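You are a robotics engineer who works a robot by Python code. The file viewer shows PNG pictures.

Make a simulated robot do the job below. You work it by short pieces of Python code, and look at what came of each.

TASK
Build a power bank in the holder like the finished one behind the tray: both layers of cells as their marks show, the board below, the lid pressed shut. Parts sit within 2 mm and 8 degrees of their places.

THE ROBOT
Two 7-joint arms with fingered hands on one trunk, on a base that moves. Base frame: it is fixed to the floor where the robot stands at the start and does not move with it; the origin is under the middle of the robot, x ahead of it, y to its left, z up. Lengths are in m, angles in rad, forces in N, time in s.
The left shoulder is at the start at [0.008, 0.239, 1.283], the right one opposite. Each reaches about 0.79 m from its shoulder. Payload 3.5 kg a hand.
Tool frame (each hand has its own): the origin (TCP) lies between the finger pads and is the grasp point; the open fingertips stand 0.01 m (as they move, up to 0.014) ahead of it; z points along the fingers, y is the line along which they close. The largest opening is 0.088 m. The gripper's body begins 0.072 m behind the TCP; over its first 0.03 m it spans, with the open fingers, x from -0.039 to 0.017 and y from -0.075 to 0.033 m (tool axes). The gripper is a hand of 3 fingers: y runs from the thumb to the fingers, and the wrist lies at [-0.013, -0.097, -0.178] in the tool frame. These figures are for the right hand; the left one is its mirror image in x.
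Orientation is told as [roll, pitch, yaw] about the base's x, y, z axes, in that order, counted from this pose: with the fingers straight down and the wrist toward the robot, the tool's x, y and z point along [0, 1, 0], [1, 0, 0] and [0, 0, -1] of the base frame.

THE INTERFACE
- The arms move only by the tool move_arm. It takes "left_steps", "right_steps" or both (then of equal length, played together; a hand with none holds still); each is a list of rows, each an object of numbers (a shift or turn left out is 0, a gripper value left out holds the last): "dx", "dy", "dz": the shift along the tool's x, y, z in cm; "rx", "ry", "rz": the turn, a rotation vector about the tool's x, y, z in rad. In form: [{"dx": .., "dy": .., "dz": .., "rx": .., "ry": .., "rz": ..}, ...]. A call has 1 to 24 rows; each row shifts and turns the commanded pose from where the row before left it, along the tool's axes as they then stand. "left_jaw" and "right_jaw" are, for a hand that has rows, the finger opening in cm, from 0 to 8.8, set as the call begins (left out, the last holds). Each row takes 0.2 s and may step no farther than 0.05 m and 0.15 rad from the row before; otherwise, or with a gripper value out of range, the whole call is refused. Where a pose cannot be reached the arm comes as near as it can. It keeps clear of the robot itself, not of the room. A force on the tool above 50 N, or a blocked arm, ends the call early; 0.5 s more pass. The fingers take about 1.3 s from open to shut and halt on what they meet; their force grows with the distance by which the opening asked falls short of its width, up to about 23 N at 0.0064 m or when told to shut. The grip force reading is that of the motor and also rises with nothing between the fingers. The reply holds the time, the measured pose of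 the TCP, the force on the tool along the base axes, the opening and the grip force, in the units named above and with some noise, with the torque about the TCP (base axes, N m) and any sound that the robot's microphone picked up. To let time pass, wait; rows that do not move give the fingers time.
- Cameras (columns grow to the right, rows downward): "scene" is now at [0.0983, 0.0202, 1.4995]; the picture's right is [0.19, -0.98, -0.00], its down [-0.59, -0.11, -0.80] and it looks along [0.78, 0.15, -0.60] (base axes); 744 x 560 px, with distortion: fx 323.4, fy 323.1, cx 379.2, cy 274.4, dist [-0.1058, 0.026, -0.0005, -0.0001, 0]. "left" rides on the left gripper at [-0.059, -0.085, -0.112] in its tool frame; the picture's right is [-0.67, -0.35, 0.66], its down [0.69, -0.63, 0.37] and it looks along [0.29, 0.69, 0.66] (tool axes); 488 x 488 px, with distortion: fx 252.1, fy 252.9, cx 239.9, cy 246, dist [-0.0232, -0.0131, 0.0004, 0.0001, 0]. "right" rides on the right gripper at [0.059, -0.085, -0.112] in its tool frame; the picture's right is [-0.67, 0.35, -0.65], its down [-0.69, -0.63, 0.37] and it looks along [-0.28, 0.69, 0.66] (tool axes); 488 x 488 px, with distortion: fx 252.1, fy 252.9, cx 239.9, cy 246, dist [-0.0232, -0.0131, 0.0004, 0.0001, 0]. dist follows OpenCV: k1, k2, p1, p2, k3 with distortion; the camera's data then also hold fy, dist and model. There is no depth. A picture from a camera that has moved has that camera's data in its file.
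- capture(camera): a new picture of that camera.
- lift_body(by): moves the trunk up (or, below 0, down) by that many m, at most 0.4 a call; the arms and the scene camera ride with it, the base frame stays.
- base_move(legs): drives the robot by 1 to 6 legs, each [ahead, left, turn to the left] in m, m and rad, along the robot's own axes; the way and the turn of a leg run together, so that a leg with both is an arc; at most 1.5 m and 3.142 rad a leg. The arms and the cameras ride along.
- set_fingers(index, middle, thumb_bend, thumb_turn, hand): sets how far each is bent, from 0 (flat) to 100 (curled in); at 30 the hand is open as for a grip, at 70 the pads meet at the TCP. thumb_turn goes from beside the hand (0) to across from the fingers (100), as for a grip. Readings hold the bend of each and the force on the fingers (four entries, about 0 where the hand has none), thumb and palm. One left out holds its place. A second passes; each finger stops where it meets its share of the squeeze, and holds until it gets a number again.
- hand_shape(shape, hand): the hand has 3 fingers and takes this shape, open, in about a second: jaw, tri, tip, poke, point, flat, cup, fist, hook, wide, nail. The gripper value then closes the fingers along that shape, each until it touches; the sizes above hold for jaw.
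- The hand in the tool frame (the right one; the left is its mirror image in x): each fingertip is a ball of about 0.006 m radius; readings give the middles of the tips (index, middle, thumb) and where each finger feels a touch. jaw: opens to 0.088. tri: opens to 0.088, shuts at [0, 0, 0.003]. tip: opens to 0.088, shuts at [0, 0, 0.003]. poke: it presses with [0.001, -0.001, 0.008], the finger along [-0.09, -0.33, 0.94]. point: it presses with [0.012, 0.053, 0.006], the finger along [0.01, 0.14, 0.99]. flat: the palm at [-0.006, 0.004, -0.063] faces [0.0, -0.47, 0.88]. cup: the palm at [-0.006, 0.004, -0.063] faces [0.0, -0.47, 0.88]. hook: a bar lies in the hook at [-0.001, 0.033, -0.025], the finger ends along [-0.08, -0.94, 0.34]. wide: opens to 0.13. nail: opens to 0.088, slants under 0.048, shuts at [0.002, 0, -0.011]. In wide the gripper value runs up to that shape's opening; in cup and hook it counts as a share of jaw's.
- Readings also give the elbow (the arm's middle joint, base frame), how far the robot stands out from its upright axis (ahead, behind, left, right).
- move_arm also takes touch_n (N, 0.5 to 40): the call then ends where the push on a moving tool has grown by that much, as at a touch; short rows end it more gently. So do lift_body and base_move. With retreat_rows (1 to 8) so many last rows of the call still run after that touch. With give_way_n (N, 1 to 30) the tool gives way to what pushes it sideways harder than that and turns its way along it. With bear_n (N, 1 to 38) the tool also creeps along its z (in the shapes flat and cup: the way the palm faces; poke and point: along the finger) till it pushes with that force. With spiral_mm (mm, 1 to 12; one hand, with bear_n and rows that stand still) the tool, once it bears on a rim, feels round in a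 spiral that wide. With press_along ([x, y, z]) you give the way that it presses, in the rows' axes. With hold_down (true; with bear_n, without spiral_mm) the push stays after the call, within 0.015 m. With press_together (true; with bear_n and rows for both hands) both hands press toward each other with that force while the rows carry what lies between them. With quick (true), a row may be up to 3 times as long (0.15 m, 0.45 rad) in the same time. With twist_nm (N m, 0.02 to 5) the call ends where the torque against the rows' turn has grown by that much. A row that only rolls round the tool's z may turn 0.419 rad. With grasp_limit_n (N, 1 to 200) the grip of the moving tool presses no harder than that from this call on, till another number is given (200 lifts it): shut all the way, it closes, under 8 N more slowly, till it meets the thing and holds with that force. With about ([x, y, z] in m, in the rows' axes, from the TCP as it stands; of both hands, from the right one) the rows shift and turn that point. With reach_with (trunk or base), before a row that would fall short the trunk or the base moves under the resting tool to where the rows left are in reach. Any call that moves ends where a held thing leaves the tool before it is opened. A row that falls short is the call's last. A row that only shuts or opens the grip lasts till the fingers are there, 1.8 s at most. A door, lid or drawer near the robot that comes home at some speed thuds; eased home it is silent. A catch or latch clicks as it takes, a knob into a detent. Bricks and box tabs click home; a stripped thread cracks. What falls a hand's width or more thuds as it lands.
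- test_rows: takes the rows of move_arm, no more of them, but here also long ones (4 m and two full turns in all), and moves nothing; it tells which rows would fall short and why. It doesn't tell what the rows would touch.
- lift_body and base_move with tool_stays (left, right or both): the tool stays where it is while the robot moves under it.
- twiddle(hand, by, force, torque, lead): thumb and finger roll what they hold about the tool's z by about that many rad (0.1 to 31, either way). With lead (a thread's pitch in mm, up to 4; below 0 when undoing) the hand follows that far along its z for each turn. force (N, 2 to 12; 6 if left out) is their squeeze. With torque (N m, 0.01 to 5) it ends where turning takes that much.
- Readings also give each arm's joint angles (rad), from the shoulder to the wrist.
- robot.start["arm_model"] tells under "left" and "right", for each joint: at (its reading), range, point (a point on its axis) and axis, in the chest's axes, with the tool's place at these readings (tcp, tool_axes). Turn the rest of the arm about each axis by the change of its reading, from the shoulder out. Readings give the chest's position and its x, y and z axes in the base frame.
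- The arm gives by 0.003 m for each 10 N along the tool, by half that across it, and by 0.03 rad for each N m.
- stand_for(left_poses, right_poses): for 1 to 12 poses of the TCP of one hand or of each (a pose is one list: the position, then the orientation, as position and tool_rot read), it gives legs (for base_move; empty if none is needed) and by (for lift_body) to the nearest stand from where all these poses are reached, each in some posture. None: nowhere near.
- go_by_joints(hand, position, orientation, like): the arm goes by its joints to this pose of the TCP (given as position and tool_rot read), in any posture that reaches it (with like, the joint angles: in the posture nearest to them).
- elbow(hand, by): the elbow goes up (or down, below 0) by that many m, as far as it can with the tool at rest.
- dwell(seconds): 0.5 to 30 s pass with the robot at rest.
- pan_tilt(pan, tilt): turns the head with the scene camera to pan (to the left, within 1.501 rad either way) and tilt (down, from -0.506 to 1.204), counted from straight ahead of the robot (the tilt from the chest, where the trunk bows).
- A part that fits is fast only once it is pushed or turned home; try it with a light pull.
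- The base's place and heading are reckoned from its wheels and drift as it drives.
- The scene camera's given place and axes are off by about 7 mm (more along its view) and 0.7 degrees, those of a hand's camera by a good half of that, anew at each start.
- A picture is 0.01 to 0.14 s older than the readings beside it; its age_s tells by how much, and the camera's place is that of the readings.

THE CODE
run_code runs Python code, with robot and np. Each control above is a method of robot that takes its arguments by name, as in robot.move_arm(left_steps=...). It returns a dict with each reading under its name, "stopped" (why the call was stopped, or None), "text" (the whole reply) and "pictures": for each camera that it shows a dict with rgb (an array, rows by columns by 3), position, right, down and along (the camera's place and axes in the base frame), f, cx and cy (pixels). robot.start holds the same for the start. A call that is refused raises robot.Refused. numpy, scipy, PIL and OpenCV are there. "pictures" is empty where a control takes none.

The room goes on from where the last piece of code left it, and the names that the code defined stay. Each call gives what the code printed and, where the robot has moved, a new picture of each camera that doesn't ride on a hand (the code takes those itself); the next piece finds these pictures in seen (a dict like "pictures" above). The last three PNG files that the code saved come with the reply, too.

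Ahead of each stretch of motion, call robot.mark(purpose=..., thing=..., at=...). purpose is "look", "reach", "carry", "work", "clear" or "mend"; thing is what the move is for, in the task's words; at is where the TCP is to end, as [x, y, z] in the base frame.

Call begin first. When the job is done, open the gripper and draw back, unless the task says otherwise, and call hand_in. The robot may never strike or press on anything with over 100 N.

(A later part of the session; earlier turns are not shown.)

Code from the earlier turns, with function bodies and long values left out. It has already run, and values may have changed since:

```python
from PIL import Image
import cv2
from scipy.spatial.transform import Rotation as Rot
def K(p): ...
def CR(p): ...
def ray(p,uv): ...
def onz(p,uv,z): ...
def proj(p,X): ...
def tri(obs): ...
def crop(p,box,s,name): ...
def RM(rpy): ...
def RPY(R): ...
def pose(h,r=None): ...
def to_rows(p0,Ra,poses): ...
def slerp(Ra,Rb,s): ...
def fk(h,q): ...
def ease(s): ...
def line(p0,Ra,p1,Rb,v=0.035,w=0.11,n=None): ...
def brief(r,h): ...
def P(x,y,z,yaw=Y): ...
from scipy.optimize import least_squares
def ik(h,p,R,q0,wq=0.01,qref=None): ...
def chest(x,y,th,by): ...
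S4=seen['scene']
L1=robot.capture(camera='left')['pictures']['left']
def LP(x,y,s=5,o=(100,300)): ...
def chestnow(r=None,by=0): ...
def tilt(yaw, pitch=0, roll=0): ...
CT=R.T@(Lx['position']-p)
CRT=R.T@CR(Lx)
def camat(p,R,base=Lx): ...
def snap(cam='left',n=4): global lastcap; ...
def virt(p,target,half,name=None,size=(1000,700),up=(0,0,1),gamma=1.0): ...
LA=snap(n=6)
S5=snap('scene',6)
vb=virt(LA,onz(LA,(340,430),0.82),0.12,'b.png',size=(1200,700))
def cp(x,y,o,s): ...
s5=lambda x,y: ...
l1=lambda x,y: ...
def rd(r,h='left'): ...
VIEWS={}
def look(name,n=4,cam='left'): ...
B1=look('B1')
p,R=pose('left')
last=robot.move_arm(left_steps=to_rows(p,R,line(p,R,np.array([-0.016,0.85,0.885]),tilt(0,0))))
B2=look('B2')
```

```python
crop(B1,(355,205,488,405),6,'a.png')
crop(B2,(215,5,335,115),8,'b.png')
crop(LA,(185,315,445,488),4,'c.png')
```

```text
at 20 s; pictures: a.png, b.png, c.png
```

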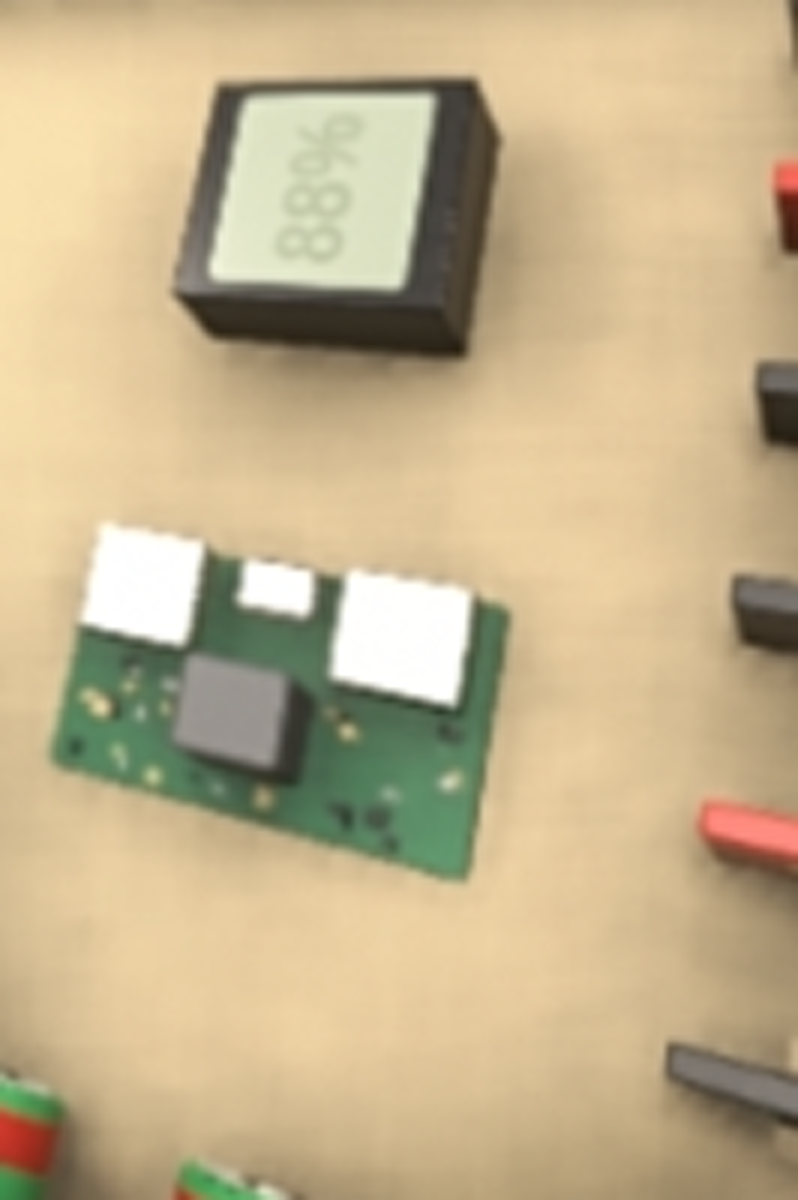

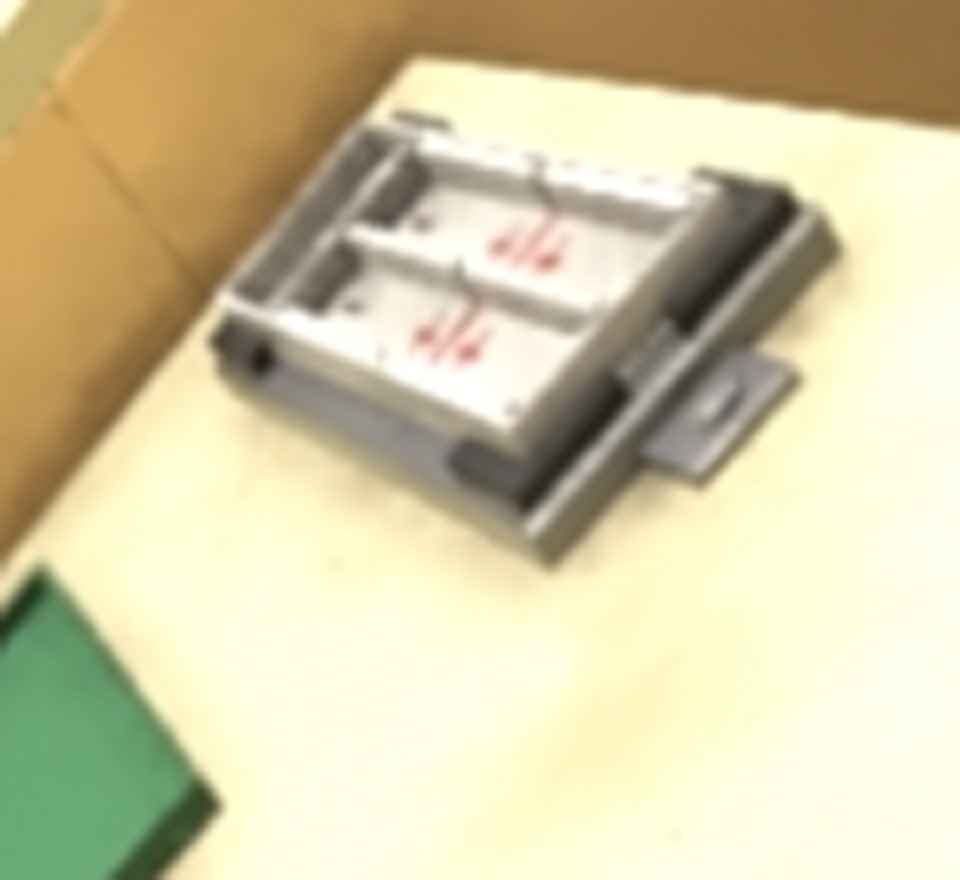

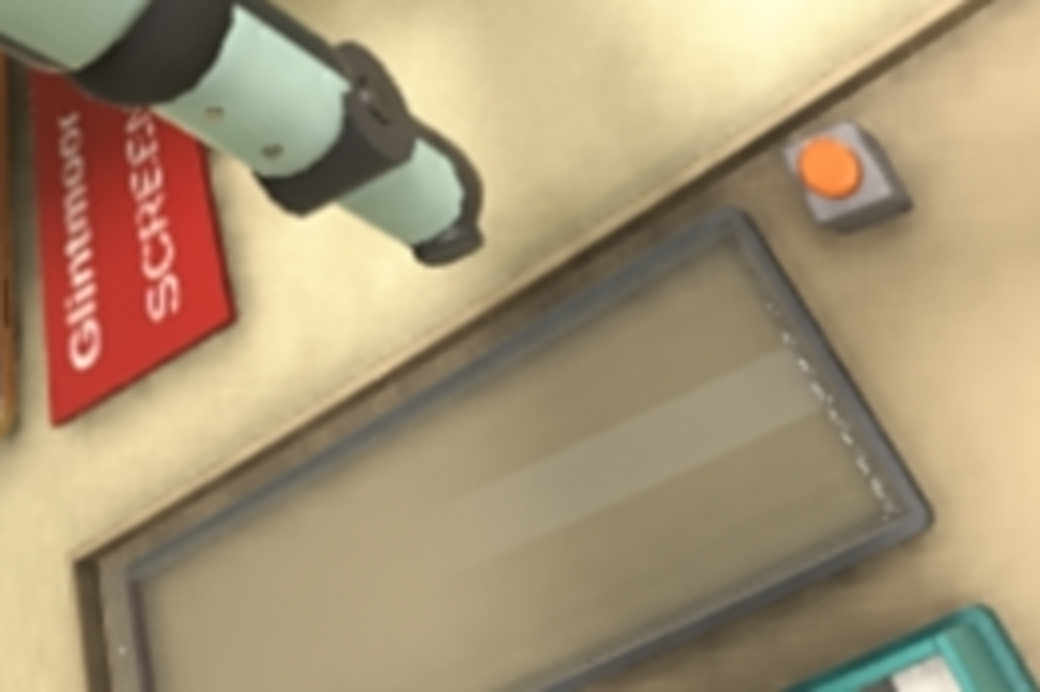

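```python
for k in('L1','LA'):
    d=VIEWS[k];Q=Rot.from_matrix(CR(d)@CRT.T).as_matrix(); d['tR']=Q; d['tp']=d['position']-Q@CT
h2=lambda x,y:cp(x,y,(0,0),2)
b1a=lambda x,y:cp(x,y,(355,205),6); b1b=lambda x,y:cp(x,y,(215,280),5)
b2a=lambda x,y:cp(x,y,(235,190),7); b2b=lambda x,y:cp(x,y,(215,5),8); b2c=lambda x,y:cp(x,y,(130,340),7)
lac=lambda x,y:cp(x,y,(185,315),4); l1b=lambda x,y:cp(x,y,(370,120),5)
OBS={
'btn':{'LA':lac(828,167),'B2':b2c(106,357),'L1':l1(298,439),'S5':s5(676,305)},
'disp':{'B1':b1a(324,191),'L1':l1(562,507),'S5':s5(733,546)},
'brd_fl':{'B1':b1a(466,880),'B2':b2a(303,1027),'L1':l1(579,793),'S5':s5(545,617)},
'brd_bl':{'B1':b1a(51,765),'B2':b2c(787,163)},
'teal_br':{'B1':b1b(337,72),'B2':b2c(317,328),'L1':l1(343,578)},
'teal_fr':{'B1':b1b(589,130),'B2':b2c(548,146),'LA':lac(956,617)},
's1b':{'B1':b1a(669,1060),'B2':b2a(412,996),'L1':l1(574,894)},
's2b':{'B1':b1a(702,819),'B2':b2a(323,826),'L1':l1(595,811)},
's3b':{'B1':b1a(734,591),'B2':b2a(247,675),'L1':l1(618,732)},
's4b':{'B1':b1a(758,378),'B2':b2a(189,549),'L1':l1(639,651)},
's5b':{'B1':b1a(777,177),'B2':b2a(119,433),'L1':l1(660,571)},
'tray_br':{'B1':h2(539,413),'B2':h2(283,665),'L1':l1(373,212),'S5':s5(872,296)},
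'tray_fr':{'B2':b2a(357,-6),'L1':l1(903,510),'S5':s5(828,779)},
'tray_bl':{'LA':lac(73,557),'B1':h2(360,928),'S5':s5(220,313)},
'card_fl':{'LA':lac(54,425),'B1':h2(334,896),'S5':s5(230,272)},
'card_fr':{'LA':lac(234,318),'B1':h2(384,770),'L1':l1(155,770),'S5':s5(381,272)},
'screwL':{'L1':l1b(215,876),'B2':b2b(713,403),'S4':(452.3,356.5)},
'pl_fl':{'L1':l1b(320,539),'B2':b2b(545,262)},
'pl_bl':{'L1':l1b(215,537),'B2':b2b(469,352)},
'mat_fl':{'L1':h2(677,492),'B2':b2b(221,803)},
'mat_fr':{'L1':h2(734,295),'B2':b2b(43,563)},
}
CAL=np.zeros(12)
def cam(v,cal=None):
    cal=CAL if cal is None else cal
    d=dict(v)
    if 'tp' in v:
        Q=v['tR']@CRT@Rot.from_rotvec(cal[3:6]).as_matrix(); o=v['tp']+v['tR']@(CT+cal[:3])
    else:
        Q=CR(v)@Rot.from_rotvec(cal[9:12]).as_matrix(); o=v['position']+CR(v)@cal[6:9]
    d.update(position=o,right=Q[:,0],down=Q[:,1],along=Q[:,2]); return d
def BA(OBS,extra=None):
    global CAL
    names=list(OBS); X0=np.array([tri([(cam(VIEWS[v]),uv) for v,uv in OBS[n].items()])[0] for n in names])
    def f(x):
        cal=x[:12];X=x[12:].reshape(-1,3);cs={k:cam(v,cal) for k,v in VIEWS.items() if any(k in o for o in OBS.values())};res=[]
        for k,cv in cs.items():
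            idx=[i for i,n in enumerate(names) if k in OBS[n]]
            res.append(((proj(cv,X[idx])-np.array([OBS[names[i]][k] for i in idx]))/0.4).ravel())
        res+= [cal[:3]/0.003,cal[3:6]/0.006,cal[6:9]/0.006,cal[9:12]/0.01]
        if extra: res.append(extra(cal))
        return np.concatenate(res)
    s=least_squares(f,np.r_[CAL,X0.ravel()],loss='soft_l1',x_scale=0.001)
    CAL=s.x[:12].copy(); cov=np.linalg.inv(s.jac.T@s.jac); print('CAL',CAL,'\nsd',np.sqrt(np.diag(cov))[:12])
    X=dict(zip(names,s.x[12:].reshape(-1,3)))
    for n in names: print(n,X[n],{v:tuple((proj(cam(VIEWS[v]),X[n])[0]-uv).round(1).tolist()) for v,uv in OBS[n].items()})
    return X
PT=BA(OBS)
```

```text
CAL [ 0.0014 -0.0036 -0.0024 -0.011  -0.0009 -0.0022 -0.0028  0.0049  0.0018 -0.0048 -0.0002  0.0009] 
sd [0.0004 0.0006 0.0034 0.0022 0.0026 0.0026 0.0037 0.0044 0.0032 0.0053 0.0044 0.0033]
btn [0.0255 1.0655 0.8187] {'LA': (-0.3, 0.0), 'B2': (0.1, -0.5), 'L1': (0.3, 0.1), 'S5': (0.0, -0.3)}
disp [0.0629 0.9085 0.8188] {'B1': (-0.2, -0.2), 'L1': (1.2, 0.4), 'S5': (-0.3, 0.1)}
brd_fl [-0.0152  0.8884  0.8019] {'B1': (-0.5, -0.2), 'B2': (0.6, -0.6), 'L1': (0.0, 0.4), 'S5': (-0.6, -0.0)}
brd_bl [-0.0141  0.9346  0.8024] {'B1': (0.2, -0.1), 'B2': (-0.1, 0.2)}
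teal_br [-0.0003  1.0055  0.8247] {'B1': (0.6, -0.0), 'B2': (-0.2, 0.2), 'L1': (-0.2, -0.1)}
teal_fr [-0.0002  1.0032  0.7817] {'B1': (-25.1, 0.0), 'B2': (0.1, 25.1), 'LA': (14.1, 0.0)}
s1b [-0.0283  0.8671  0.8188] {'B1': (0.0, -0.2), 'B2': (0.3, 0.1), 'L1': (-0.3, 0.2)}
s2b [-0.0054  0.8666  0.8187] {'B1': (-0.0, -0.1), 'B2': (0.1, 0.0), 'L1': (0.0, 0.2)}
s3b [0.0176 0.8655 0.8189] {'B1': (0.1, 0.1), 'B2': (-0.1, 0.1), 'L1': (-0.1, -0.3)}
s4b [0.0405 0.8648 0.8185] {'B1': (0.1, 0.6), 'B2': (-1.2, -0.2), 'L1': (0.2, -0.3)}
s5b [0.0635 0.8641 0.8194] {'B1': (0.1, 0.4), 'B2': (-0.2, -0.2), 'L1': (-0.0, -0.4)}
tray_br [0.1145 1.0797 0.807 ] {'B1': (-0.1, 0.3), 'B2': (-0.0, -0.2), 'L1': (-0.1, 0.1), 'S5': (0.4, 0.1)}
tray_fr [0.1065 0.7977 0.8064] {'B2': (0.2, -0.0), 'L1': (-2.1, -0.1), 'S5': (0.2, 0.4)}
tray_bl [-0.1997  1.088   0.8086] {'LA': (-0.2, -0.0), 'B1': (0.2, 0.0), 'S5': (0.1, -0.2)}
card_fl [-0.2036  1.1229  0.8057] {'LA': (0.4, 0.0), 'B1': (-0.5, 0.2), 'S5': (0.4, 0.0)}
card_fr [-0.1285  1.1178  0.804 ] {'LA': (-0.2, 0.1), 'B1': (-0.0, -0.1), 'L1': (0.2, -0.5), 'S5': (-0.5, 0.2)}
screwL [0.2807 0.6498 0.8041] {'L1': (0.1, 0.0), 'B2': (-0.0, 0.0), 'S4': (0.0, -0.2)}
pl_fl [0.3642 0.6324 0.8107] {'L1': (-0.1, -0.0), 'B2': (0.1, -0.0)}
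pl_bl [0.3657 0.6543 0.8109] {'L1': (0.1, 0.1), 'B2': (-0.2, 0.0)}
mat_fl [0.3444 0.7522 0.7997] {'L1': (0.2, 0.1), 'B2': (-0.2, 0.0)}
mat_fr [0.5152 0.7283 0.8056] {'L1': (-0.1, -0.1), 'B2': (0.2, -0.0)}
at 20 s; pictures: none, as the robot has not moved
```

```python
OBS['teal_br']['LA']=OBS['teal_fr'].pop('LA')
PT=BA(OBS)
def overlay(v,box,s,name,segs=(),balls=(),pts=(),gamma=1.0):
    x0,y0,x1,y1=box
    im=cv2.resize(v['rgb'][y0:y1,x0:x1],None,fx=s,fy=s,interpolation=cv2.INTER_CUBIC)
    if gamma!=1: im=(255*(im/255.)**gamma).astype(np.uint8)
    cv=cam(v) if 'virtual' not in v else v
    to=lambda uv:tuple(int(t) for t in np.round(((np.array(uv)-[x0,y0]+0.5)*s-0.5)*16))
    for sg in segs:
        a,b=np.array(sg[0]),np.array(sg[1]);col=sg[2] if len(sg)>2 else (0,255,255)
        u=proj(cv,a+np.linspace(0,1,8)[:,None]*(b-a))
        for i in range(7): cv2.line(im,to(u[i]),to(u[i+1]),col,1,cv2.LINE_AA,4)
    for X,rad in balls:
        d=X-cv['position'];d/=np.linalg.norm(d);e1=np.cross(d,[0.3,0.2,1]);e1/=np.linalg.norm(e1);e2=np.cross(d,e1)
        t=np.linspace(0,2*np.pi,25);u=proj(cv,X+rad*(np.cos(t)[:,None]*e1+np.sin(t)[:,None]*e2))
        for i in range(24): cv2.line(im,to(u[i]),to(u[i+1]),(255,0,255),1,cv2.LINE_AA,4)
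    for X in pts: cv2.circle(im,to(proj(cv,X)[0]),40,(255,255,0),1,cv2.LINE_AA,4)
    if name: Image.fromarray(im).save(name)
    return im
tipsO=np.array([[-0.0058,0.0486,0.0013],[0.0082,0.0502,0.003],[0.0001,-0.0499,0.0006]]); tipsB=np.array(last['left_fingertips'])
overlay(LA,(180,190,330,400),5,'a.png',balls=[(LA['tp']+LA['tR']@t,0.006) for t in tipsO],gamma=0.7)
overlay(B2,(200,230,300,340),9,'b.png',balls=[(B2['tp']+B2['tR']@t,0.006) for t in tipsB],gamma=0.7)
```

```text
CAL [ 0.0017 -0.0033  0.0007 -0.011   0.0012 -0.0011 -0.0026  0.0063  0.0038 -0.0057 -0.0003  0.0028] 
sd [0.0004 0.0006 0.0027 0.0021 0.0025 0.0025 0.0037 0.0046 0.0031 0.0056 0.0045 0.0033]
btn [0.0255 1.066  0.8151] {'LA': (0.0, -0.1), 'B2': (0.0, -0.0), 'L1': (0.1, 0.2), 'S5': (-0.0, -0.4)}
disp [0.063  0.9086 0.8154] {'B1': (-0.2, -0.2), 'L1': (1.1, 0.4), 'S5': (-0.3, 0.1)}
brd_fl [-0.0152  0.8885  0.7985] {'B1': (-0.4, -0.2), 'B2': (0.6, -0.4), 'L1': (0.0, 0.4), 'S5': (-0.5, -0.0)}
brd_bl [-0.014   0.9348  0.799 ] {'B1': (0.3, -0.1), 'B2': (-0.1, 0.4)}
teal_br [0.0007 1.0065 0.8203] {'B1': (0.8, -0.7), 'B2': (0.0, -0.0), 'L1': (0.1, -0.8), 'LA': (-3.5, 0.1)}
teal_fr [-0.0016  0.954   0.8211] {'B1': (-0.0, 0.0), 'B2': (0.0, -0.0)}
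s1b [-0.0283  0.8673  0.8154] {'B1': (0.1, -0.4), 'B2': (0.2, 0.2), 'L1': (-0.3, 0.2)}
s2b [-0.0053  0.8668  0.8152] {'B1': (0.0, -0.2), 'B2': (0.0, 0.2), 'L1': (-0.0, 0.2)}
s3b [0.0177 0.8657 0.8155] {'B1': (0.2, 0.0), 'B2': (-0.1, 0.2), 'L1': (-0.1, -0.3)}
s4b [0.0406 0.8649 0.8151] {'B1': (0.1, 0.4), 'B2': (-1.3, -0.1), 'L1': (0.2, -0.3)}
s5b [0.0636 0.8642 0.8159] {'B1': (0.1, 0.3), 'B2': (-0.3, -0.1), 'L1': (-0.0, -0.4)}
tray_br [0.1149 1.0797 0.8033] {'B1': (-0.1, 0.2), 'B2': (-0.1, -0.2), 'L1': (-0.2, 0.1), 'S5': (0.5, 0.2)}
tray_fr [0.1064 0.7976 0.8029] {'B2': (0.2, -0.0), 'L1': (-2.1, -0.0), 'S5': (0.2, 0.4)}
tray_bl [-0.1996  1.0887  0.8053] {'LA': (-0.0, -0.0), 'B1': (0.1, 0.1), 'S5': (0.1, -0.2)}
card_fl [-0.2034  1.1236  0.8024] {'LA': (0.6, 0.0), 'B1': (-0.6, 0.2), 'S5': (0.4, 0.0)}
card_fr [-0.1284  1.1184  0.8005] {'LA': (0.0, 0.1), 'B1': (-0.1, -0.0), 'L1': (0.0, -0.4), 'S5': (-0.5, 0.2)}
screwL [0.2806 0.6495 0.8004] {'L1': (0.2, 0.0), 'B2': (-0.1, 0.1), 'S4': (0.0, -0.3)}
pl_fl [0.3642 0.632  0.8069] {'L1': (-0.0, -0.0), 'B2': (0.0, -0.0)}
pl_bl [0.3656 0.6539 0.8071] {'L1': (0.2, 0.1), 'B2': (-0.3, 0.1)}
mat_fl [0.3444 0.7518 0.7959] {'L1': (0.2, 0.1), 'B2': (-0.3, 0.1)}
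mat_fr [0.5155 0.7278 0.8015] {'L1': (-0.1, -0.0), 'B2': (0.1, -0.0)}
at 20 s; pictures: a.png, b.png
```

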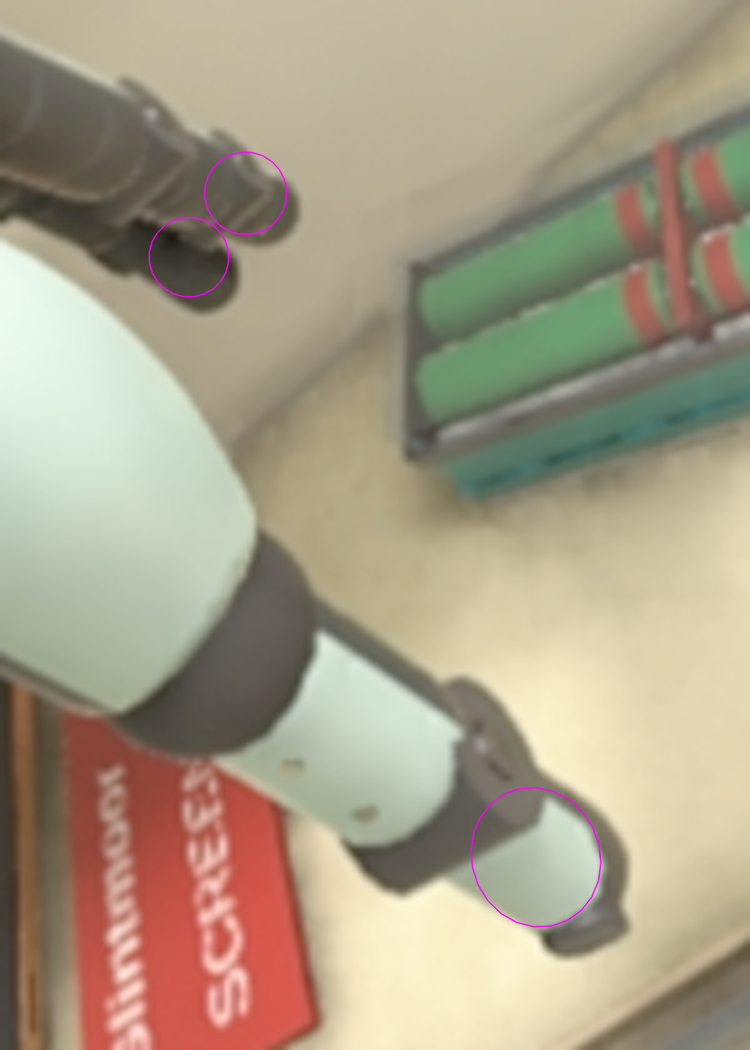

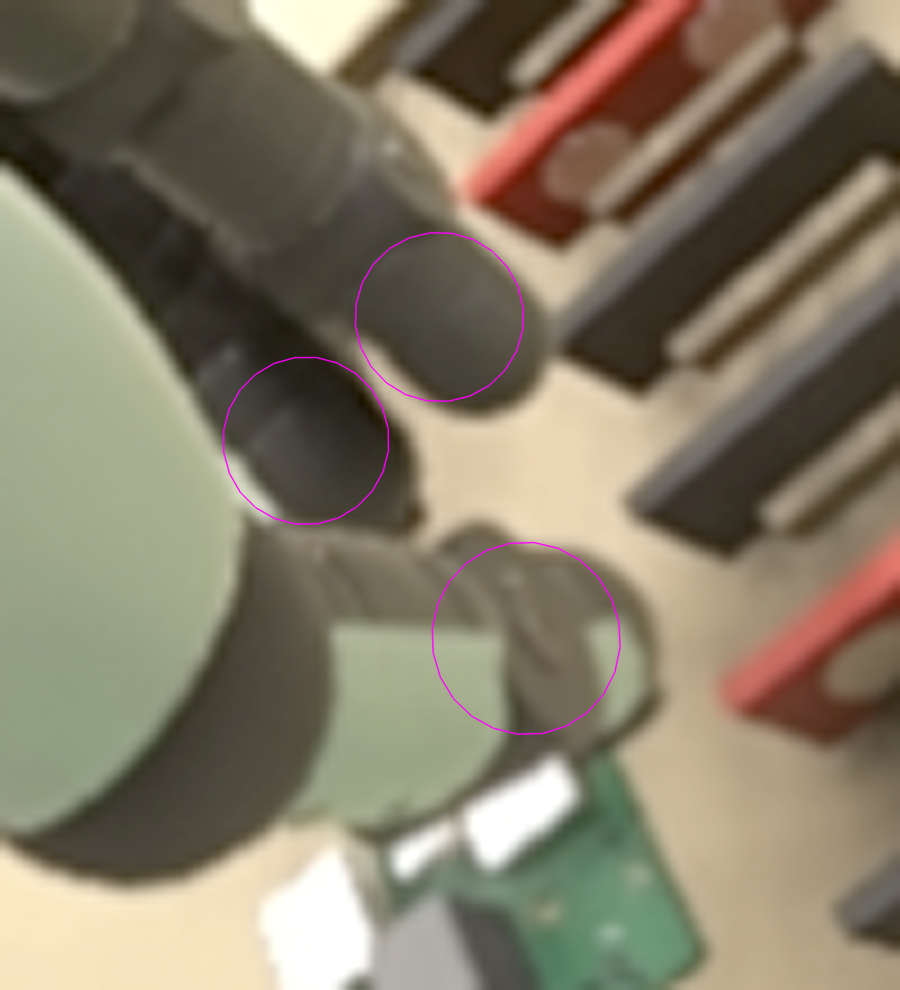

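```python
del OBS['teal_br']['LA']
TIPOBS=[(B2,tipsB[0],cp(463,330,(200,230),9)),(LA,tipsO[0],cp(257,204,(180,190),5)),(LA,tipsO[1],cp(199,270,(180,190),5))]
def tipres(cal): return np.concatenate([(proj(cam(v,cal),v['tp']+v['tR']@t)[0]-uv)/1.0 for v,t,uv in TIPOBS])
PT=BA(OBS,tipres)
c=cam(B2); zt=PT['s2b'][2]
def vert(c,uv,X):
    o,d=ray(c,uv); t=((X-o)[:2]@d[:2])/(d[:2]@d[:2]); return o+t*d
for nm,q in dict(red=[(327,838),(317,817),(621,568),(636,588),(697,630),(398,858)],blk=[(418,1006),(404,987),(747,733),(762,755),(820,790),(490,1026)]).items():
    X=[onz(c,b2a(*u),zt) for u in q[:4]]
    print(nm,X,np.mean(X,0),'L',np.linalg.norm(X[0]-X[3]),np.linalg.norm(X[1]-X[2]),'T',X[1]-X[0],X[2]-X[3],vert(c,b2a(*q[4]),X[3]),vert(c,b2a(*q[5]),X[0]))
print('rib',[onz(c,b2a(*u),0.806) for u in [(552,1005),(750,842),(445,825),(632,680),(355,683),(535,537)]])
```

```text
CAL [ 0.0014 -0.0033 -0.002  -0.0112 -0.     -0.0018 -0.0025  0.0052  0.002  -0.0049 -0.0004  0.0015] 
sd [0.0003 0.0005 0.0007 0.0021 0.0025 0.0024 0.0036 0.0043 0.0025 0.0053 0.0044 0.0031]
btn [0.0257 1.0657 0.818 ] {'LA': (-0.2, -0.0), 'B2': (0.1, -0.3), 'L1': (0.3, 0.1), 'S5': (0.0, -0.3)}
disp [0.0631 0.9085 0.8183] {'B1': (-0.2, -0.2), 'L1': (1.1, 0.3), 'S5': (-0.3, 0.1)}
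brd_fl [-0.0151  0.8884  0.8014] {'B1': (-0.5, -0.2), 'B2': (0.5, -0.5), 'L1': (0.1, 0.4), 'S5': (-0.6, -0.0)}
brd_bl [-0.0138  0.9347  0.8017] {'B1': (0.3, -0.1), 'B2': (-0.1, 0.3)}
teal_br [-0.      1.0055  0.8241] {'B1': (0.7, -0.1), 'B2': (-0.2, 0.3), 'L1': (-0.2, -0.1)}
teal_fr [-0.0015  0.9539  0.8238] {'B1': (-0.1, 0.0), 'B2': (0.0, -0.1)}
s1b [-0.0281  0.8671  0.8182] {'B1': (0.1, -0.3), 'B2': (0.2, 0.2), 'L1': (-0.2, 0.2)}
s2b [-0.0052  0.8666  0.818 ] {'B1': (0.0, -0.1), 'B2': (-0.0, 0.1), 'L1': (0.1, 0.2)}
s3b [0.0178 0.8655 0.8183] {'B1': (0.2, 0.1), 'B2': (-0.2, 0.2), 'L1': (-0.1, -0.3)}
s4b [0.0407 0.8648 0.818 ] {'B1': (0.1, 0.5), 'B2': (-1.3, -0.1), 'L1': (0.2, -0.3)}
s5b [0.0638 0.8641 0.8188] {'B1': (0.1, 0.4), 'B2': (-0.3, -0.1), 'L1': (-0.0, -0.4)}
tray_br [0.1148 1.0796 0.8063] {'B1': (-0.1, 0.3), 'B2': (-0.1, -0.2), 'L1': (-0.1, 0.1), 'S5': (0.4, 0.1)}
tray_fr [0.1067 0.7975 0.8057] {'B2': (0.2, -0.0), 'L1': (-2.0, -0.1), 'S5': (0.2, 0.4)}
tray_bl [-0.1996  1.0883  0.8081] {'LA': (-0.1, -0.0), 'B1': (0.2, 0.0), 'S5': (0.1, -0.2)}
card_fl [-0.2034  1.1232  0.8052] {'LA': (0.5, 0.0), 'B1': (-0.5, 0.2), 'S5': (0.4, 0.0)}
card_fr [-0.1283  1.1181  0.8034] {'LA': (-0.1, 0.1), 'B1': (-0.1, -0.1), 'L1': (0.1, -0.5), 'S5': (-0.5, 0.2)}
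screwL [0.2808 0.6496 0.8035] {'L1': (0.2, 0.1), 'B2': (-0.1, 0.1), 'S4': (0.0, -0.3)}
pl_fl [0.3644 0.6322 0.81  ] {'L1': (-0.0, -0.0), 'B2': (0.0, -0.0)}
pl_bl [0.3658 0.6541 0.8102] {'L1': (0.2, 0.1), 'B2': (-0.3, 0.1)}
mat_fl [0.3446 0.752  0.799 ] {'L1': (0.2, 0.1), 'B2': (-0.3, 0.0)}
mat_fr [0.5155 0.728  0.8048] {'L1': (-0.1, -0.0), 'B2': (0.1, -0.0)}
red [array([-0.0066,  0.8668,  0.818 ]), array([-0.0037,  0.8666,  0.818 ]), array([-0.0047,  0.8201,  0.818 ]), array([-0.0077,  0.8202,  0.818 ])] [-0.0057  0.8434  0.818 ] L 0.046664924761699256 0.046555150230993554 T [ 0.0029 -0.0002  0.    ] [ 0.003  -0.0001  0.    ] [-0.0077  0.8202  0.8014] [-0.0062  0.8663  0.8022]
blk [array([-0.0292,  0.8672,  0.818 ]), array([-0.0265,  0.8675,  0.818 ]), array([-0.0282,  0.8206,  0.818 ]), array([-0.0309,  0.8208,  0.818 ])] [-0.0287  0.844   0.818 ] L 0.046392920407747854 0.04694340147917267 T [0.0027 0.0003 0.    ] [ 0.0027 -0.0002  0.    ] [-0.0309  0.8208  0.8015] [-0.0293  0.8673  0.8016]
rib [array([-0.0333,  0.858 ,  0.806 ]), array([-0.0324,  0.8294,  0.806 ]), array([-0.0087,  0.8575,  0.806 ]), array([-0.0097,  0.8289,  0.806 ]), array([0.0143, 0.8577, 0.806 ]), array([0.013 , 0.8277, 0.806 ])]
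at 20 s; pictures: none, as the robot has not moved
```

```python
def T2(*o): 
    X,e=tri([(cam(VIEWS[v]),uv) for v,uv in o]); return X,[tuple(t.tolist()) for t in e]
print('BL',T2(('L1',l1b(95,753)),('B2',b2b(510,442))))
print('FL',T2(('L1',l1b(354,789)),('B2',b2b(724,187))))
print('BR',T2(('L1',l1b(213,120)),('B2',b2b(218,298))))
print('FR',T2(('L1',l1b(446,82)),('B2',b2b(362,122))))
print('div notch',T2(('L1',l1b(270,476)),('B2',b2b(460,268))))
print('front notch',T2(('L1',l1b(382,474)),('B2',b2b(536,165))))
def ortho(v,cen,yaw,z,W,H,name=None,res=0.0002,gamma=1.0,grid=None):
    cv=cam(v); nx,ny=int(W/res),int(H/res)
    u=(np.arange(nx)-(nx-1)/2)*res; w=-(np.arange(ny)-(ny-1)/2)*res
    U,Wv=np.meshgrid(u,w); ex=np.array([np.cos(yaw),np.sin(yaw)]);ey=np.array([-np.sin(yaw),np.cos(yaw)])
    X=np.stack([cen[0]+U*ex[0]+Wv*ey[0],cen[1]+U*ex[1]+Wv*ey[1],np.full_like(U,z)],-1).reshape(-1,3)
    Xc=(X-cv['position'])@CR(cv); x=Xc[:,0]/Xc[:,2];y=Xc[:,1]/Xc[:,2];k1,k2,p1,p2,k3=cv['dist'];r2=x*x+y*y;g=1+k1*r2+k2*r2*r2
    mx=(cv['f']*(x*g+2*p1*x*y+p2*(r2+2*x*x))+cv['cx']);my=(cv['fy']*(y*g+p1*(r2+2*y*y)+2*p2*x*y)+cv['cy'])
    mx[(Xc[:,2]<=0)|(r2>3.5)]=-10
    im=cv2.remap(v['rgb'],mx.reshape(ny,nx).astype(np.float32),my.reshape(ny,nx).astype(np.float32),cv2.INTER_CUBIC)
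    if gamma!=1: im=(255*(im/255.)**gamma).astype(np.uint8)
    if grid:
        for g_ in np.arange(-int(W/2/grid),int(W/2/grid)+1):
            px=int(round((nx-1)/2+g_*grid/res)); cv2.line(im,(px,0),(px,10),(0,0,255),1);cv2.line(im,(px,ny-10),(px,ny),(0,0,255),1); cv2.putText(im,str(int(round(g_*grid*1000))),(px-10,24),0,0.4,(0,0,255),1)
        for g_ in np.arange(-int(H/2/grid),int(H/2/grid)+1):
            py=int(round((ny-1)/2-g_*grid/res)); cv2.line(im,(0,py),(10,py),(0,0,255),1); cv2.putText(im,str(int(round(g_*grid*1000))),(12,py+4),0,0.4,(0,0,255),1)
    if name: Image.fromarray(im).save(name)
    return im
a=ortho(L1,(0.39,0.641),-0.07,0.822,0.24,0.08,grid=0.01,gamma=1.5);b=ortho(S5,(0.39,0.641),-0.07,0.822,0.24,0.08,grid=0.01)
Image.fromarray(np.vstack([a,b])).save('a.png')
```

```text
BL (array([0.3052, 0.6747, 0.8172]), [(0.2, 0.1), (-0.1, 0.1)])
FL (array([0.3   , 0.6221, 0.8194]), [(0.1, 0.0), (-0.0, 0.1)])
BR (array([0.4892, 0.6591, 0.819 ]), [(0.5, 0.2), (-0.3, 0.2)])
FR (array([0.4868, 0.608 , 0.818 ]), [(-0.4, -0.1), (0.2, -0.0)])
div notch (array([0.3784, 0.6421, 0.8175]), [(-0.0, 0.0), (0.0, 0.0)])
front notch (array([0.376 , 0.6195, 0.8196]), [(-0.1, -0.0), (0.1, 0.0)])
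at 20 s; pictures: a.png
```

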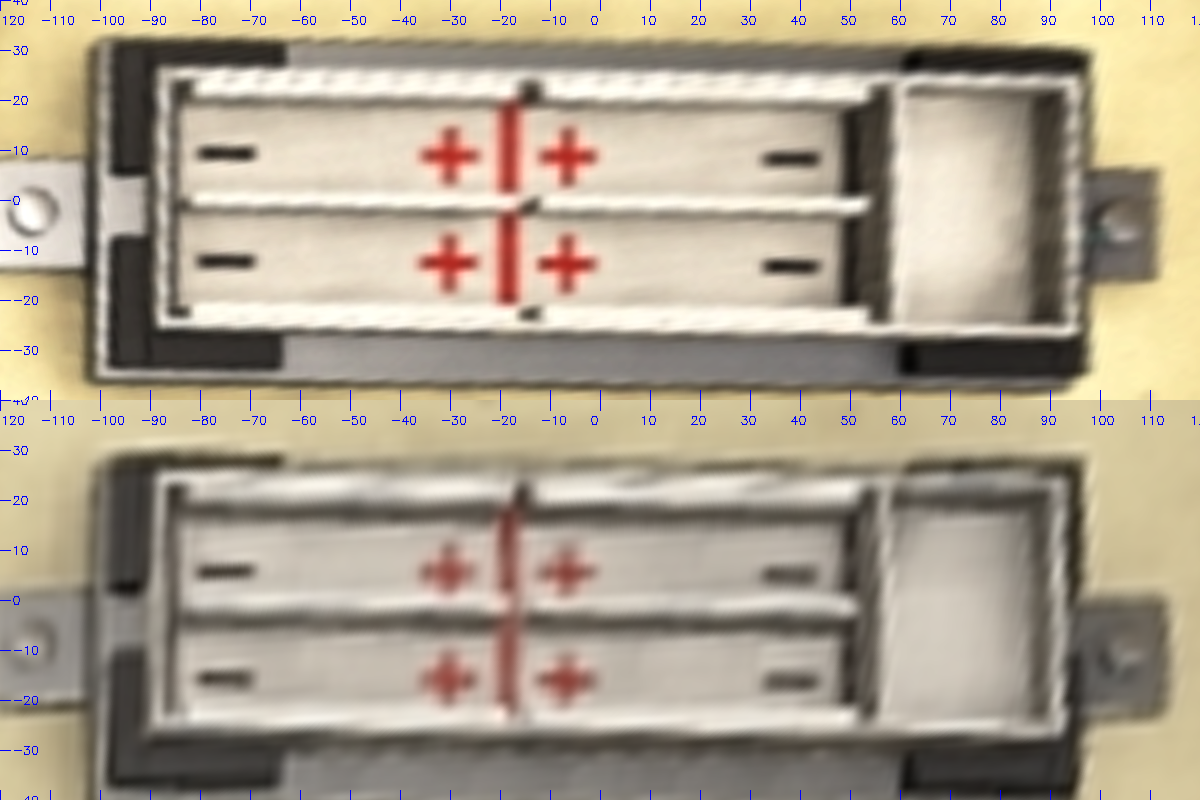

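```python
print(B1['tp'],RPY(B1['tR']),B2['tp'],RPY(B2['tR']),LA['tp'],RPY(LA['tR']))
ps=[robot.capture(camera='left')['pictures']['left'] for i in range(6)]
print(np.array([p['position'] for p in ps]).std(0),np.array([p['along'] for p in ps]).std(0))
a=ortho(B2,(-0.04,0.88),-0.03,0.811,0.24,0.17,'a.png',grid=0.01)
```

```text
[-0.0127  0.9622  0.9137] [-0.0002 -0.0682  0.8586] [-0.0162  0.8498  0.884 ] [-0.0026 -0.0071  0.0014] [0.0025 1.1038 0.9298] [ 0.0007 -0.1537  1.5687]
[0. 0. 0.] [0. 0. 0.]
at 20 s; pictures: a.png
```

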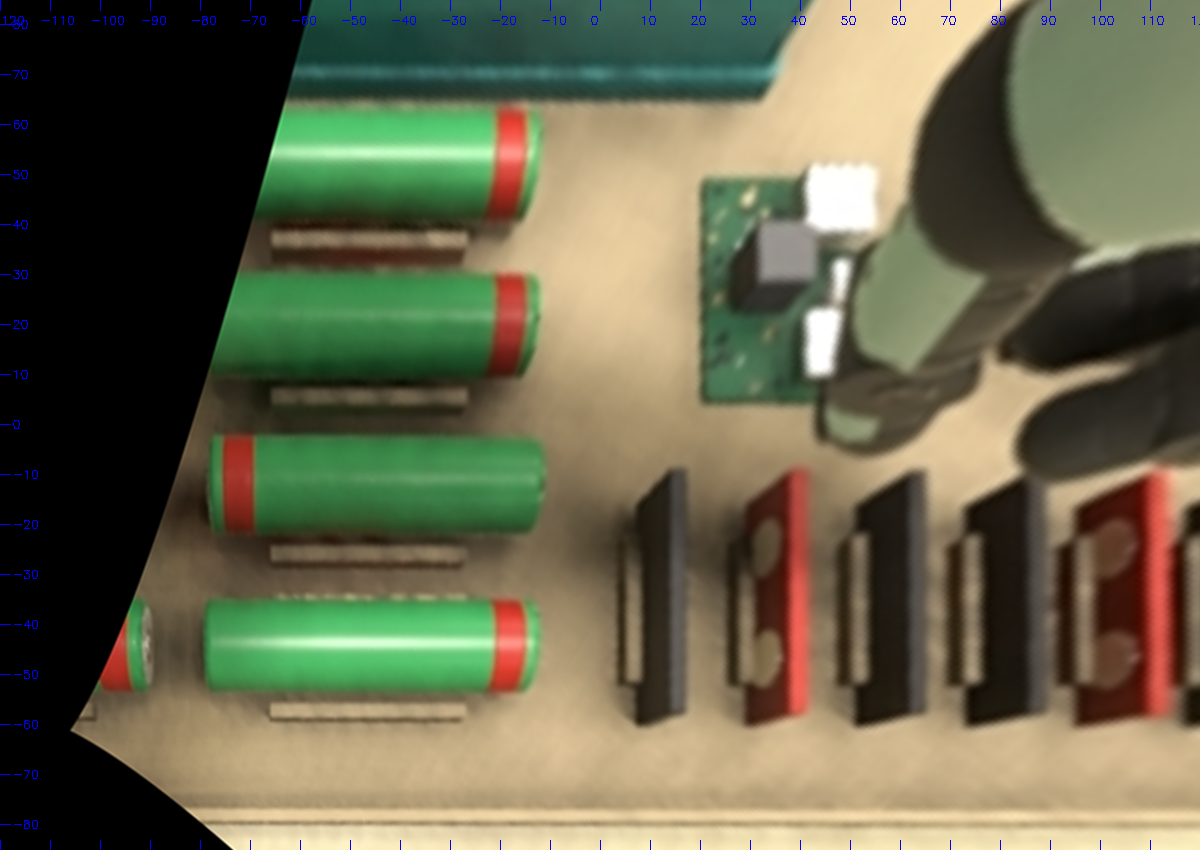

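```python
CTLOG=[]
def now():
    d=robot.capture(camera='left')['pictures']['left']
    Q=Rot.from_matrix(CR(d)@CRT.T).as_matrix(); return d['position']-Q@CT,Q
def after(r,quiet=False):
    global last
    last=r
    p,R=now(); pr,Rr=rd(r)
    CTLOG.append(np.r_[R.T@(pr-p),Rot.from_matrix(R.T@Rr).as_rotvec()])
    if not quiet:
        print('t',r['time_s'],'stop:',r['stopped'],'p',p,'rpy',RPY(R),'F',r['left_wrist_force'],'M',r['left_moment'],'w',r['left_gripper_width'],'g',r['left_grip_force'],'elb',r['left_elbow'])
        known=('time_s','left_position','left_tool_rot','left_wrist_force','left_moment','left_gripper_width','left_grip_force','left_shape','left_bend','left_finger forces','left_fingertips','left_joint angles','left_elbow','right_','trunk','robot x','stands out','chest','head pan','left joints allow')
        for l in r['text'].split('\n'):
            if l.strip() and not l.startswith(known): print('   >',l)
    return p,R
def run(poses,start=None,**kw):
    p,R=start or now()
    return after(robot.move_arm(left_steps=to_rows(p,R,poses),**kw))
def go(p1,R1,v=0.035,w=0.11,n=None,**kw):
    p,R=now()
    return run(line(p,R,np.array(p1,float),R1,v,w,n),(p,R),**kw)
YT=-0.03
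go([-0.0285,0.843,0.836],tilt(YT),v=0.02,left_jaw=0.85)
print(last['left_fingertips'],CTLOG)
B3=look('B3')
def box(cen,yaw,L,W,H,col=(0,255,255),R=None):
    # cen = middle of the top face; L along the yawed x, W along y
    R=Rot.from_euler('z',yaw).as_matrix() if R is None else R
    c=[np.array(cen)+R@np.array([a*L/2,b*W/2,0]) for a,b in[(-1,-1),(1,-1),(1,1),(-1,1)]]
    s=[(c[i],c[(i+1)%4],col) for i in range(4)]
    if H: 
        d=R@np.array([0,0,-H]); s+=[(c[i],c[i]+d,col) for i in range(4)]+[(c[i]+d,c[(i+1)%4]+d,col) for i in range(4)]
    return s
def tipballs(v,r=None): return [(v['tp']+v['tR']@np.array(t),0.006) for t in (r or last)['left_fingertips']]
STR=[np.array([-0.0287,0.8440,0.818])+i*np.array([0.023,-0.00072,0]) for i in range(6)]
overlay(B3,(190,190,350,360),6,'a.png',segs=sum([box(s,YT,0.003,0.0466,0.0165) for s in STR[:3]],[]),balls=tipballs(B3),gamma=0.8);
```

```text
t 22.4 stop: None p [-0.0301  0.8432  0.8382] rpy [ 0.0046  0.0009 -0.0327] F [0.0, -0.1, -0.5] M [0.01, 0.02, -0.04] w 0.0066 g 0.0 elb [-0.2329, 0.6023, 1.0788]
[[-0.0048, 0.0096, 0.0037], [0.0095, 0.0099, 0.0026], [0.0, -0.0102, 0.0032]] [array([0.0019, 0.0005, 0.0012, 0.0031, 0.0004, 0.0003])]
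at 22 s; pictures: scene, a.png
```

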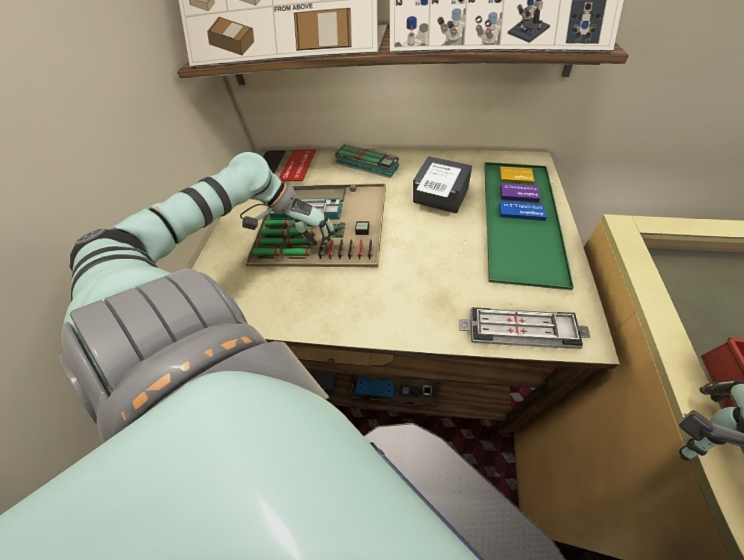

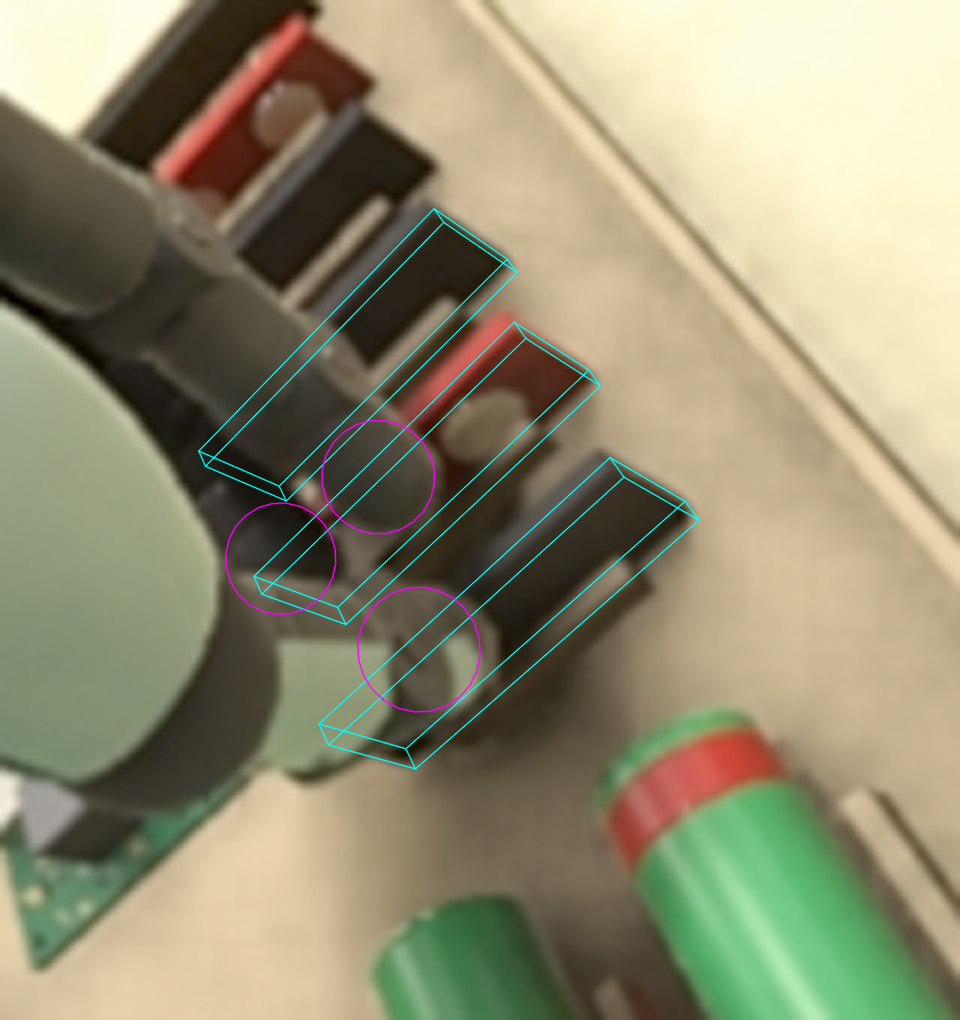

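```python
print('reading',last['left_position'],last['left_tool_rot'],last['left_joint angles'])
for i in range(3):
    r=robot.dwell(seconds=0.5); p,R=now()
    print(r['time_s'],r['left_position'],r['left_tool_rot'],r['left_joint angles'],'| cam',p,RPY(R),r['chest position'])
    CTLOG.append(np.r_[R.T@(rd(r)[0]-p),Rot.from_matrix(R.T@rd(r)[1]).as_rotvec()])
last=r
B4=look('B4')
g=lambda v:cv2.cvtColor(v['rgb'],cv2.COLOR_RGB2GRAY).astype(np.float32)[200:420,300:480]
print(cv2.phaseCorrelate(g(B3),g(B4)))
print(r['text'])
```

```text
reading [-0.0295, 0.8451, 0.837] [0.005, 0.004, -0.033] [-0.298, 1.21, 0.244, 1.485, 2.279, -1.347, -0.932]
22.9 [-0.0295, 0.8455, 0.8371] [0.005, 0.004, -0.033] [-0.297, 1.21, 0.244, 1.485, 2.279, -1.349, -0.932] | cam [-0.0301  0.8436  0.8383] [ 0.0046  0.001  -0.0328] [0.1514, 0.2447, 1.1776]
23.4 [-0.0294, 0.8455, 0.8371] [0.005, 0.004, -0.033] [-0.297, 1.21, 0.244, 1.485, 2.279, -1.349, -0.932] | cam [-0.0301  0.8436  0.8383] [ 0.0048  0.001  -0.0328] [0.1514, 0.2447, 1.1776]
23.9 [-0.0294, 0.8455, 0.8371] [0.005, 0.004, -0.033] [-0.297, 1.21, 0.244, 1.485, 2.279, -1.349, -0.932] | cam [-0.0301  0.8436  0.8383] [ 0.0047  0.0009 -0.0328] [0.1514, 0.2447, 1.1776]
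((0.5449925701672811, 0.1413344997000081), 0.9035605128723898)
time_s: 23.9
left_position: [-0.0294, 0.8455, 0.8371]
left_tool_rot: [0.005, 0.004, -0.033]
left_wrist_force: [0.3, 0.3, 0.3]
left_mean force: [0.45, 0.17, -0.06]
left_moment: [-0.02, 0.0, 0.01]
left_gripper_width: 0.0066
left_grip_force: 0.1
left_shape: jaw
left_bend: [66.0, 66.0, 67.0, 100.0]
left_finger forces: [0.0, 0.0, 0.1, 0.0, 0.1, 0.0]
left_fingertips: [[-0.0048, 0.0096, 0.0037], [0.0095, 0.0099, 0.0026], [0.0, -0.0102, 0.0032]]
left_joint angles: [-0.297, 1.21, 0.244, 1.485, 2.279, -1.349, -0.932]
left_elbow: [-0.2329, 0.6023, 1.0788]
right_position: [0.5452, 0.4408, 0.928]
right_tool_rot: [-0.002, -0.001, 0.819]
right_wrist_force: [0.3, -0.2, 0.1]
right_mean force: [-0.16, 0.21, -0.06]
right_moment: [-0.02, -0.01, 0.02]
right_gripper_width: 0.0876
right_grip_force: 0.0
right_shape: jaw
right_bend: [30.0, 30.0, 30.0, 97.0]
right_finger forces: [0.0, 0.0, 0.0, 0.0, 0.0, 0.1]
right_fingertips: [[0.0053, 0.0492, 0.0017], [-0.0086, 0.0505, 0.0036], [0.0001, -0.0502, 0.0013]]
right_joint angles: [0.394, 0.213, -0.278, 2.33, 1.019, -2.505, 1.431]
right_elbow: [0.4662, 0.164, 0.8975]
trunk travel left (down, up): [-0.254, 0.201]
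robot x, y, heading: [0.1517, 0.2433, 0.819]
stands out: [0.48, 0.242, 0.678, 0.348]
chest position: [0.1514, 0.2447, 1.1776]
chest axes: [[0.6789, 0.7261, -0.1092], [-0.7306, 0.6828, -0.0015], [0.0735, 0.0809, 0.994]]
head pan, tilt: [0.798, 0.852]
at 24 s; pictures: scene
```

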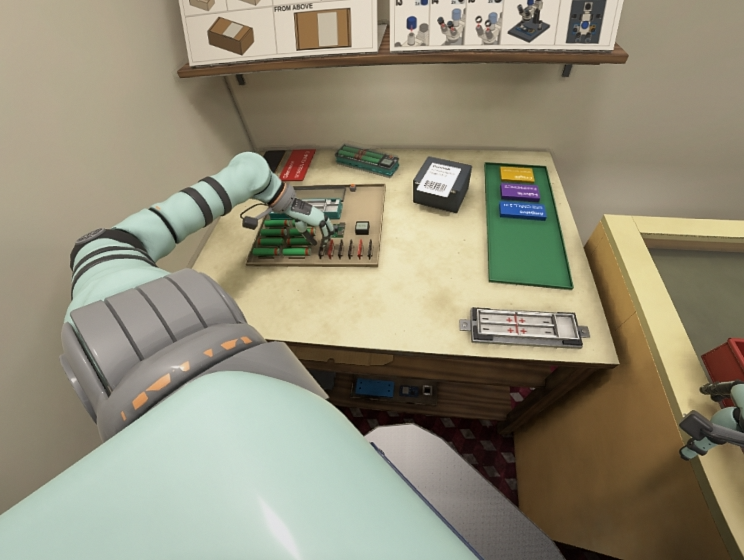

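```python
pr,Rr=rd(last)
CT=Rr.T@(B4['position']-pr); CRT=Rr.T@CR(B4); U_,_,V_=np.linalg.svd(CRT); CRT=U_@V_
print(CT,CRT.T)
for k,d in VIEWS.items():
    if 'tp' in d:
        Q=Rot.from_matrix(CR(d)@CRT.T).as_matrix(); d['tR']=Q; d['tp']=d['position']-Q@CT; print(k,d['tp'],RPY(Q))
CTLOG=[]
crop(B4,(190,170,360,360),6,'a.png')
crop(B4,(110,330,330,488),5,'b.png')
crop(B4,(0,0,488,488),2,'c.png')
```

```text
[-0.0597 -0.0864 -0.1128] [[-0.6694 -0.3479  0.6564]
 [ 0.6862 -0.6281  0.3669]
 [ 0.2847  0.696   0.6592]]
LA [0.0005 1.1046 0.9288] [ 0.001  -0.1507  1.5685]
L1 [0.2257 0.694  1.0394] [-0.0007  0.0011  0.8207]
B1 [-0.0137  0.964   0.9125] [ 0.0001 -0.0651  0.8583]
B2 [-0.0156  0.8517  0.8829] [-0.0024 -0.004   0.0011]
B3 [-0.0294  0.8451  0.837 ] [ 0.0049  0.004  -0.033 ]
B4 [-0.0294  0.8455  0.8371] [ 0.005  0.004 -0.033]
at 24 s; pictures: a.png, b.png, c.png
```

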